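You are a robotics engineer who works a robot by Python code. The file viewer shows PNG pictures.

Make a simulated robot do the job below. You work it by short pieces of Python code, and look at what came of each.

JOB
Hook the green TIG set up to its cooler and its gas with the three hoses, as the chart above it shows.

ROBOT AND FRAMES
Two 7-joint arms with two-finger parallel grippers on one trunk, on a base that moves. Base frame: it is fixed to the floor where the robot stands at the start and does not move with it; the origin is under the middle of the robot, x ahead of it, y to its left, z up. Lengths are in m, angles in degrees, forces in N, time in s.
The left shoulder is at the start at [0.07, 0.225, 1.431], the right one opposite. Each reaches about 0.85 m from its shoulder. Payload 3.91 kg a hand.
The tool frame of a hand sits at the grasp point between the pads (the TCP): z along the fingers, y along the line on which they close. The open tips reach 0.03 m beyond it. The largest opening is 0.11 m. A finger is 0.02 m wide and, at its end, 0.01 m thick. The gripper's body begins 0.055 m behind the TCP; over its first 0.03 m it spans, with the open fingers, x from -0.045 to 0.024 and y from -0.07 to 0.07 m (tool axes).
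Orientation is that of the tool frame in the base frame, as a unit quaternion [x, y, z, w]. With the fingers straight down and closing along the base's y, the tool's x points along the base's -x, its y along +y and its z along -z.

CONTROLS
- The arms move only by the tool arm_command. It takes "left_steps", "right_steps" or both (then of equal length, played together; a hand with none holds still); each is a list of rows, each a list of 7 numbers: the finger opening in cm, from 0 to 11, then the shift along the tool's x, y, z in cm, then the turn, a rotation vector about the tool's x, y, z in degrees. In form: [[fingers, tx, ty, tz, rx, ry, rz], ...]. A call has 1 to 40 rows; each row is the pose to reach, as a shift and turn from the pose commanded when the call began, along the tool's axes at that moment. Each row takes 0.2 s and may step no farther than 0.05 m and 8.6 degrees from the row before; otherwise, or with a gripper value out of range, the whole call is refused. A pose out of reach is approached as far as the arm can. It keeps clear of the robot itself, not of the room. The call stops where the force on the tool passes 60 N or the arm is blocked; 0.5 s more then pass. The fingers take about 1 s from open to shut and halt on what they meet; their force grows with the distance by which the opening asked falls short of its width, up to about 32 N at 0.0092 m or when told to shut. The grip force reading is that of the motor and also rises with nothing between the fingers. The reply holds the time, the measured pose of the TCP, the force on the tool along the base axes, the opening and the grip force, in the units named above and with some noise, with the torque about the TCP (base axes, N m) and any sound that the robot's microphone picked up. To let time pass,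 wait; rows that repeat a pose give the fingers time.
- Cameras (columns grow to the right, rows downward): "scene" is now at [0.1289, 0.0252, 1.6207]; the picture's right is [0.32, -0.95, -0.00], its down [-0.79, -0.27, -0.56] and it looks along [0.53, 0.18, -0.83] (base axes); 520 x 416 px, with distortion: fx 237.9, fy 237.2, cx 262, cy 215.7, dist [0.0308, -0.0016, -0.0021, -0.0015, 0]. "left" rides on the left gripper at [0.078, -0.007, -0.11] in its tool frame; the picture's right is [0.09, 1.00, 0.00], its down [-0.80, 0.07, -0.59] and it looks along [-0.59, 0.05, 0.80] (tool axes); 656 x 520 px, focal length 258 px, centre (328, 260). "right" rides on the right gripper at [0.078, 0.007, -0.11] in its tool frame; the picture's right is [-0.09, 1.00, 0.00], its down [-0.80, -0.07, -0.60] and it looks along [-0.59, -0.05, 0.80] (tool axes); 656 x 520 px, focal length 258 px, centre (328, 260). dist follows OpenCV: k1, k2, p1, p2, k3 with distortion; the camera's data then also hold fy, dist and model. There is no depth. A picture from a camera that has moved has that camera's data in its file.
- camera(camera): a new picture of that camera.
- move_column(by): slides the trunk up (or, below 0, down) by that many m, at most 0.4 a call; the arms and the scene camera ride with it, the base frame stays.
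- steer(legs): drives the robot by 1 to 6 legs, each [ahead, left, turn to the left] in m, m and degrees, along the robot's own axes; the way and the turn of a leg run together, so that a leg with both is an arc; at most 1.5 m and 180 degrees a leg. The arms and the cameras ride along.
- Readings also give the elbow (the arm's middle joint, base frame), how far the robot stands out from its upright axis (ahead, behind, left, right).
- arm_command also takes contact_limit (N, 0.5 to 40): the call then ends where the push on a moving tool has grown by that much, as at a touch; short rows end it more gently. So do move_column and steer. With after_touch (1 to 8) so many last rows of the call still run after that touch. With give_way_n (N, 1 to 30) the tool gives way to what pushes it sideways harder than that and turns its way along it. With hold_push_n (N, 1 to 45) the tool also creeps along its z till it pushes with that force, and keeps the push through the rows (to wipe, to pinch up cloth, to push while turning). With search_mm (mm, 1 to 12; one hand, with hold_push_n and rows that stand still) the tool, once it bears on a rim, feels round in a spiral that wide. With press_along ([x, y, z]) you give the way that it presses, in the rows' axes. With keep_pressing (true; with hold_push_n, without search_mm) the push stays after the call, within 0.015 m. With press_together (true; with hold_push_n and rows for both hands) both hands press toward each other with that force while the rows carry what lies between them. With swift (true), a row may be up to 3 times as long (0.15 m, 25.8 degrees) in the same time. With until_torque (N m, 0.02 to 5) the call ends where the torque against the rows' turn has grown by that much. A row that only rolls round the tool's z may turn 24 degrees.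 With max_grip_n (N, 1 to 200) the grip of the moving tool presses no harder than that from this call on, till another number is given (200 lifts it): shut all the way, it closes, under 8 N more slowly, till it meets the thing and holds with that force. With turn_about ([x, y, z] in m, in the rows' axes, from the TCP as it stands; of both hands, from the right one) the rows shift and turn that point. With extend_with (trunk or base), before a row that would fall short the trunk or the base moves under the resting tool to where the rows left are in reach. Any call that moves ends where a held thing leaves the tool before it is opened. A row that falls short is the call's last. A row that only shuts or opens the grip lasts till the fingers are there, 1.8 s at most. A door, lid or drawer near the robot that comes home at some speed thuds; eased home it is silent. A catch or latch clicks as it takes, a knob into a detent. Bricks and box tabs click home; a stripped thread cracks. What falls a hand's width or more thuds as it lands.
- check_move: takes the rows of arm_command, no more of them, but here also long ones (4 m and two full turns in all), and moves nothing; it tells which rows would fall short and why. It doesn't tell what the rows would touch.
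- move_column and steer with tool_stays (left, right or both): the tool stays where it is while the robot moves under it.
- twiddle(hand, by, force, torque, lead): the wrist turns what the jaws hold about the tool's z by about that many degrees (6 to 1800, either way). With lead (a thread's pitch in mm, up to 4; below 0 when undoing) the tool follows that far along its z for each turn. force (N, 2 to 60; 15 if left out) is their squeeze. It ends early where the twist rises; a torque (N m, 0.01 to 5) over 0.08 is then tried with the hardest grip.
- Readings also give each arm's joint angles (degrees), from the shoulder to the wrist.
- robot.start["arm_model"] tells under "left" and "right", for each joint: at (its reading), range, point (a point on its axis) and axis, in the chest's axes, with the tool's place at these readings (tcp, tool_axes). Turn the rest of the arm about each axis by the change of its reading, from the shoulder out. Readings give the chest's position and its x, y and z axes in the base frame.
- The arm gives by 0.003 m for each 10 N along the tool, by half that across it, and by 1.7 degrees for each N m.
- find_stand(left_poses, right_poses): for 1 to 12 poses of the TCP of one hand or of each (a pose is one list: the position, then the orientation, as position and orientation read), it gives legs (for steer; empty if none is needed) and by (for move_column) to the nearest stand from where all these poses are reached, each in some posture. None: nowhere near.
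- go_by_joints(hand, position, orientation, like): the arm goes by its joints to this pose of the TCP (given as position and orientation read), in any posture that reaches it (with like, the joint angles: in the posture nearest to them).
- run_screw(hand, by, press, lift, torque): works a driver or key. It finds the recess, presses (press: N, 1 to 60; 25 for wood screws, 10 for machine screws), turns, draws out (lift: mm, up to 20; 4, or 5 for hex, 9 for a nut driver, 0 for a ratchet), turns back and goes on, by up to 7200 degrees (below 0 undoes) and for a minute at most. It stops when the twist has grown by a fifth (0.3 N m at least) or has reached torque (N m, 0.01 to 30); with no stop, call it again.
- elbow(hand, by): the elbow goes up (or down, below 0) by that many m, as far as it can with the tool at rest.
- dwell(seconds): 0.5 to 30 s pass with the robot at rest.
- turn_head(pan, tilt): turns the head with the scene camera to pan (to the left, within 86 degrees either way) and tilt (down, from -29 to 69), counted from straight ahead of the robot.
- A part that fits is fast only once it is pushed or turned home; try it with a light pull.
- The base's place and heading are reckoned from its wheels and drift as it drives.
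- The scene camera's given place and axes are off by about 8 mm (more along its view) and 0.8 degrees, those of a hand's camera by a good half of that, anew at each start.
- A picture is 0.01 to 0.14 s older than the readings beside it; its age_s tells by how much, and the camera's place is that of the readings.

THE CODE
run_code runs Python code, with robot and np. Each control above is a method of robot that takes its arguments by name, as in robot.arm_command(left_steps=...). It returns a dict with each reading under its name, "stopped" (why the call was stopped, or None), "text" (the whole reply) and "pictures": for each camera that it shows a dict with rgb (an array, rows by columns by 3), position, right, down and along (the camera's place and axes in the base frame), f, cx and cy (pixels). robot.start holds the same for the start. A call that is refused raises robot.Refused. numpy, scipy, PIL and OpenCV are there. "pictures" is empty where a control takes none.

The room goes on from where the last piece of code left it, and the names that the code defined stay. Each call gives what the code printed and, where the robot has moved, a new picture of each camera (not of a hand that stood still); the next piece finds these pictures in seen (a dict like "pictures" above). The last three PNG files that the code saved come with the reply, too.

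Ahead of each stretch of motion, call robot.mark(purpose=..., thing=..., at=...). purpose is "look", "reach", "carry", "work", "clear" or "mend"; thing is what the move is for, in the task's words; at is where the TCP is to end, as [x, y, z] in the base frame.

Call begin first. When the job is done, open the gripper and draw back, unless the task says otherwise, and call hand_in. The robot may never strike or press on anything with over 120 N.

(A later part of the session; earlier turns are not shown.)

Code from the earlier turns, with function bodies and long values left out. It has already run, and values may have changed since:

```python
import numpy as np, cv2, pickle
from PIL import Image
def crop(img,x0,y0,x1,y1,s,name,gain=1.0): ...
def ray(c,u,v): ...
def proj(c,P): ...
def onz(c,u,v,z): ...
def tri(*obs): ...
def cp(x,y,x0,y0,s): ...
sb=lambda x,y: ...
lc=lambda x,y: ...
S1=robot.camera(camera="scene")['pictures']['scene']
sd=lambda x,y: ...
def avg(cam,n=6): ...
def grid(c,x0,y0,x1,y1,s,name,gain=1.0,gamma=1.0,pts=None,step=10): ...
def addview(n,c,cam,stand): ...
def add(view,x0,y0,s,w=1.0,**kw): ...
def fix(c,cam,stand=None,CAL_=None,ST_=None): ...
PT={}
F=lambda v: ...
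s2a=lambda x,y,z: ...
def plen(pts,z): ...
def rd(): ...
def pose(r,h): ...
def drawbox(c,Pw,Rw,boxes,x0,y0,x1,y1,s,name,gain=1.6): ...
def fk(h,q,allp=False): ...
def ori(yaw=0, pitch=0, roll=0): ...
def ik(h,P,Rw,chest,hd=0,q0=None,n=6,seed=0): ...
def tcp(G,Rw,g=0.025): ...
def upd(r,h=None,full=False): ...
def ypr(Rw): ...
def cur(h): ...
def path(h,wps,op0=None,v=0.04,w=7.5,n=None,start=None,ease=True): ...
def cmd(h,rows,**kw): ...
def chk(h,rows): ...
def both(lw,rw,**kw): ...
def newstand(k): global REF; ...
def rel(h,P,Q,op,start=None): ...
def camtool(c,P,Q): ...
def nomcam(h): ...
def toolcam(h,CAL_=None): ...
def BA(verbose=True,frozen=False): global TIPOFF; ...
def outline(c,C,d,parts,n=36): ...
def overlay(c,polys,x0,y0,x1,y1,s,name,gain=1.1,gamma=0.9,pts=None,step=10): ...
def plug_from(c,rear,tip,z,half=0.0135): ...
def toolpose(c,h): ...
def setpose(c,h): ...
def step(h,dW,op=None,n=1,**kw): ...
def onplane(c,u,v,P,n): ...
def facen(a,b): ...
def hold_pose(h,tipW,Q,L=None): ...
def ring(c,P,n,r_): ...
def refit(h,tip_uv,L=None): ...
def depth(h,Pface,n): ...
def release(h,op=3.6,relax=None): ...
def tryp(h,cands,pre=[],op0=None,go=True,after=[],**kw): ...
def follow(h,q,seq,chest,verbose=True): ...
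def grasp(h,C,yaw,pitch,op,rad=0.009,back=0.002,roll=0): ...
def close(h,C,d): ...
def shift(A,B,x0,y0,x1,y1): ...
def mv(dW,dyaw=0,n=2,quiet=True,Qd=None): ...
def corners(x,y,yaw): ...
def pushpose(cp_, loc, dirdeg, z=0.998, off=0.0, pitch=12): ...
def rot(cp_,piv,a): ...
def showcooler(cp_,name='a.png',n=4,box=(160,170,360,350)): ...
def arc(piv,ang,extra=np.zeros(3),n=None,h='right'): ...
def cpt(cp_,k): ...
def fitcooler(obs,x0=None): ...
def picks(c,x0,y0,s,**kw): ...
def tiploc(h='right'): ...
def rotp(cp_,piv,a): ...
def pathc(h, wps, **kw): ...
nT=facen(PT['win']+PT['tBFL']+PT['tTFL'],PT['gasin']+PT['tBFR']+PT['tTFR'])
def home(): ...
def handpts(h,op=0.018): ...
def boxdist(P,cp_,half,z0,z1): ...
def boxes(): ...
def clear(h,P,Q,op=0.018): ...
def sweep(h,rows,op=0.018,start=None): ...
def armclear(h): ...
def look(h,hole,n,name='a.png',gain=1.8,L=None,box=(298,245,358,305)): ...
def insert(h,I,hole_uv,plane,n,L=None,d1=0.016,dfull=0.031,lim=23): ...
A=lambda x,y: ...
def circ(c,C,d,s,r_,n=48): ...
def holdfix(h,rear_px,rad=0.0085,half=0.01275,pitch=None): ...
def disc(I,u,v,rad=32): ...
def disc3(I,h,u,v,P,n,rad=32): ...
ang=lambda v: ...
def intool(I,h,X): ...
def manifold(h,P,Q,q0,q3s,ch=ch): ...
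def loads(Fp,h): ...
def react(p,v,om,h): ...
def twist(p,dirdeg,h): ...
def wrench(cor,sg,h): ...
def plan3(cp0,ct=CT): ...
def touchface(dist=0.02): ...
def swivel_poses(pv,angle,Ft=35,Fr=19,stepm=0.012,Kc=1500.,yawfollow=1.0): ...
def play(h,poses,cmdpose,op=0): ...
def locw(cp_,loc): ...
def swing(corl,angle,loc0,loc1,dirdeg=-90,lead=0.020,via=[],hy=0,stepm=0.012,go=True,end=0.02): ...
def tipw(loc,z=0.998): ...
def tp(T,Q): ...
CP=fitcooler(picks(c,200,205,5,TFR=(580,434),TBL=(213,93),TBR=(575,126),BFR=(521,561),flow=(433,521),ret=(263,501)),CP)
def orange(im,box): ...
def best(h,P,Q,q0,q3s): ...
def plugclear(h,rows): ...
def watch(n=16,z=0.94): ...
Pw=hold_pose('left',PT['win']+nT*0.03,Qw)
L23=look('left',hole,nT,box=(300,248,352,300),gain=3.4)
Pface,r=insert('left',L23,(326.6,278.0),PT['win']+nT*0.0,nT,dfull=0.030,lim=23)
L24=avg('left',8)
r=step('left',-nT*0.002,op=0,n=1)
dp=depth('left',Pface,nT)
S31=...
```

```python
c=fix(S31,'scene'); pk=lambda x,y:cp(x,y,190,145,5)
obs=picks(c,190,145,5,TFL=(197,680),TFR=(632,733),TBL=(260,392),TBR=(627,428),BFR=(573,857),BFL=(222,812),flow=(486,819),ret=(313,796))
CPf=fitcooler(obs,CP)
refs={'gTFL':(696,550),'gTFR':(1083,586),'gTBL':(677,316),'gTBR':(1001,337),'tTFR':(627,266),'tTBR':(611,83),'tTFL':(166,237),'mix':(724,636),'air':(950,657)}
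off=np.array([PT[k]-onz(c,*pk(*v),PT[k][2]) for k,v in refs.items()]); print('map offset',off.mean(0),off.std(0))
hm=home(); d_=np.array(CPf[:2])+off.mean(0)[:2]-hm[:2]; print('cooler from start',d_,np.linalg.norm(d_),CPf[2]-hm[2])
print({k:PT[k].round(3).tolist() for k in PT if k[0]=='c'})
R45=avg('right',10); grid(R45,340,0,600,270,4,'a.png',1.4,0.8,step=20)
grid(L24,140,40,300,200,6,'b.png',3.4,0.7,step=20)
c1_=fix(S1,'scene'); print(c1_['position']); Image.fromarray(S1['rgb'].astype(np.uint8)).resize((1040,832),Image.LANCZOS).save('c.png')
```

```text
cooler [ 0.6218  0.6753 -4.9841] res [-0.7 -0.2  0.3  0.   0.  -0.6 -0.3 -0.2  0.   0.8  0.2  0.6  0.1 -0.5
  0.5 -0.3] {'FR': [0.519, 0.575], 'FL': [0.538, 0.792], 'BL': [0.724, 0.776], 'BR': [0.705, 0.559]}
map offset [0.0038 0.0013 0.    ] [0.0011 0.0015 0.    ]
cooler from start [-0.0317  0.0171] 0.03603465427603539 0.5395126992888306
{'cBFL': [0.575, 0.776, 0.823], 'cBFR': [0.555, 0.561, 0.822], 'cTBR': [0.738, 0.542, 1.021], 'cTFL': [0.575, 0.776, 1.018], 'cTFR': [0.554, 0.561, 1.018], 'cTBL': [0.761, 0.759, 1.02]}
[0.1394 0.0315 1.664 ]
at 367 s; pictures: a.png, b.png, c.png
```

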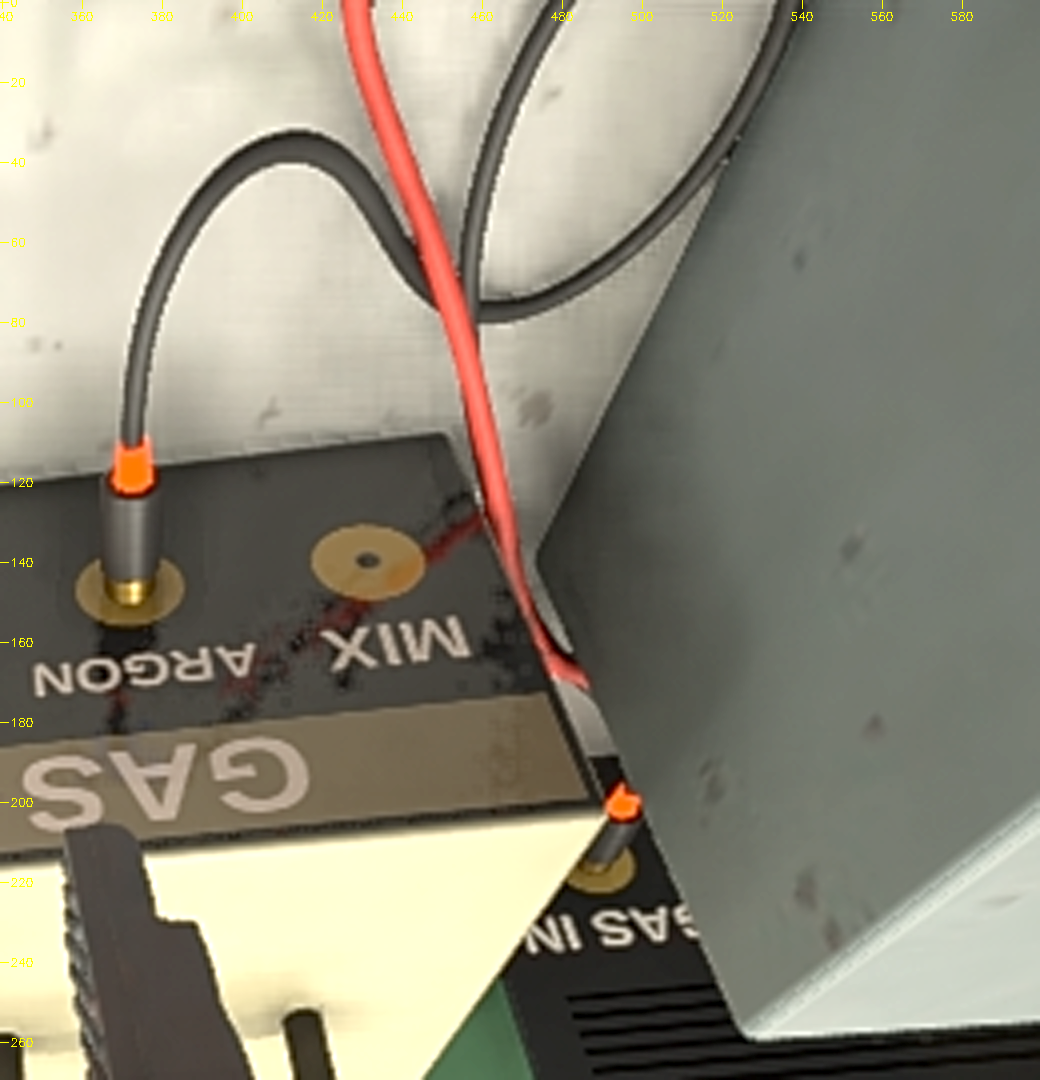

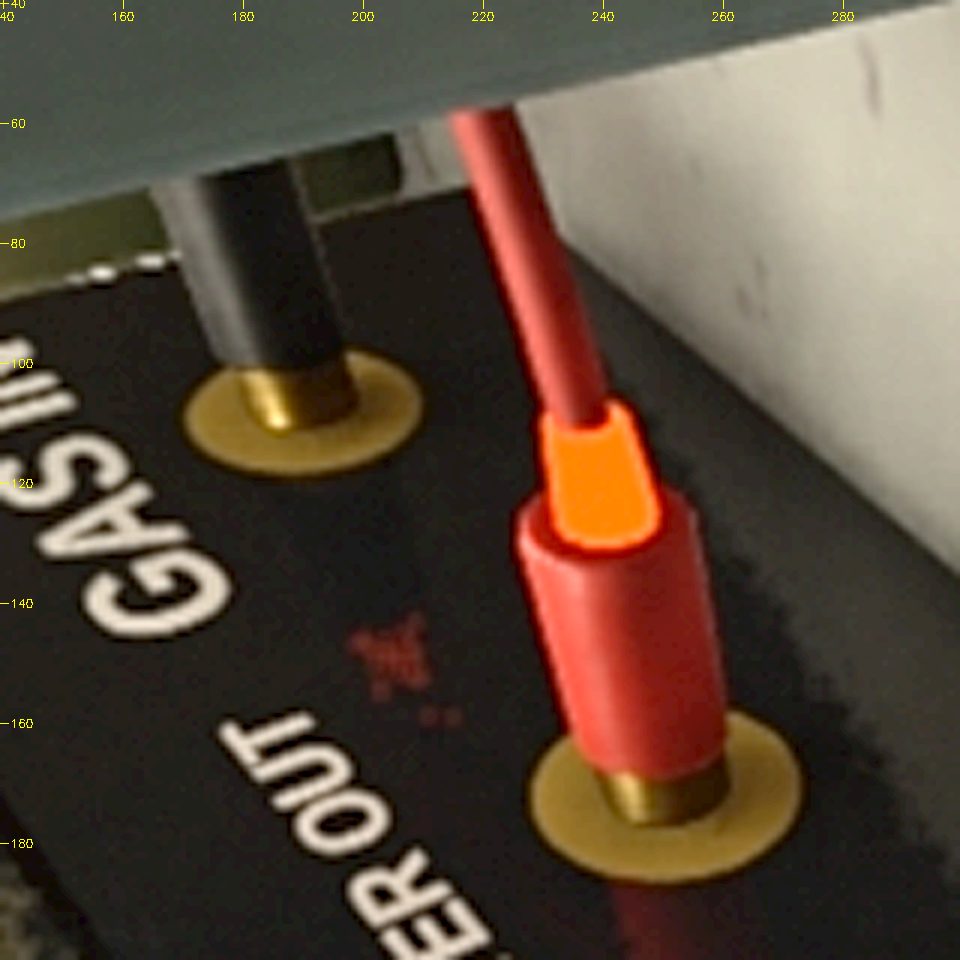

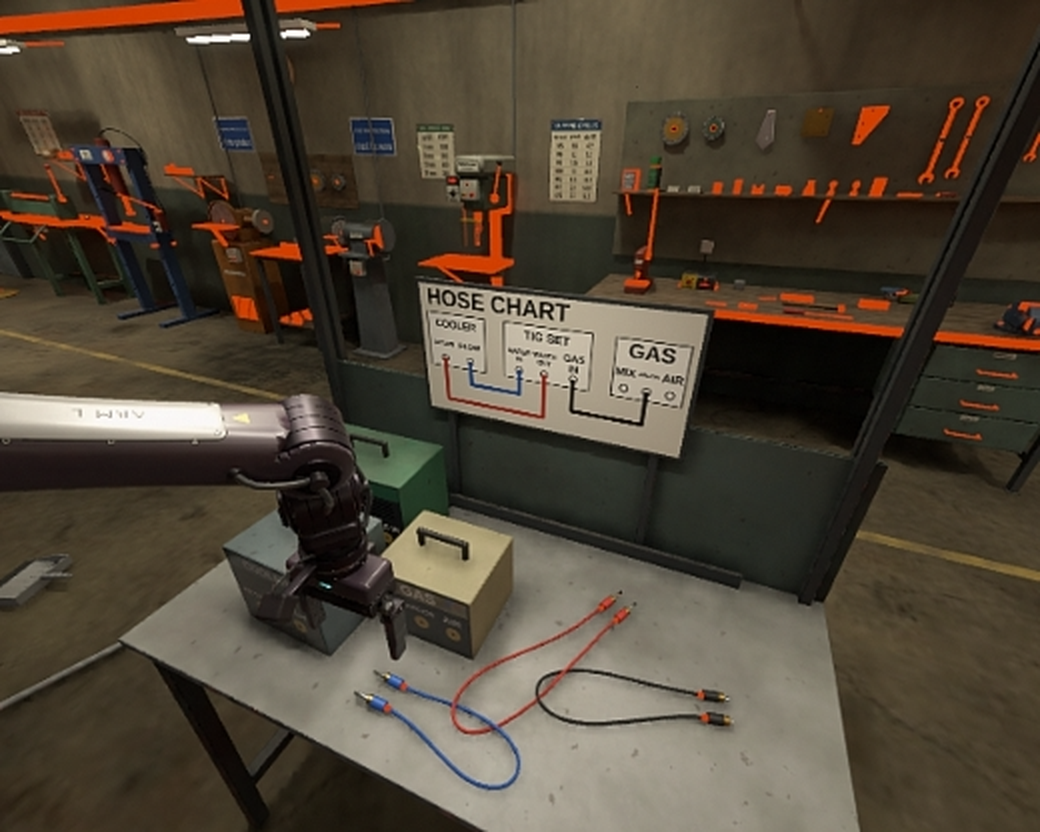

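Request:
hand_in()

```text
Handed in.
```

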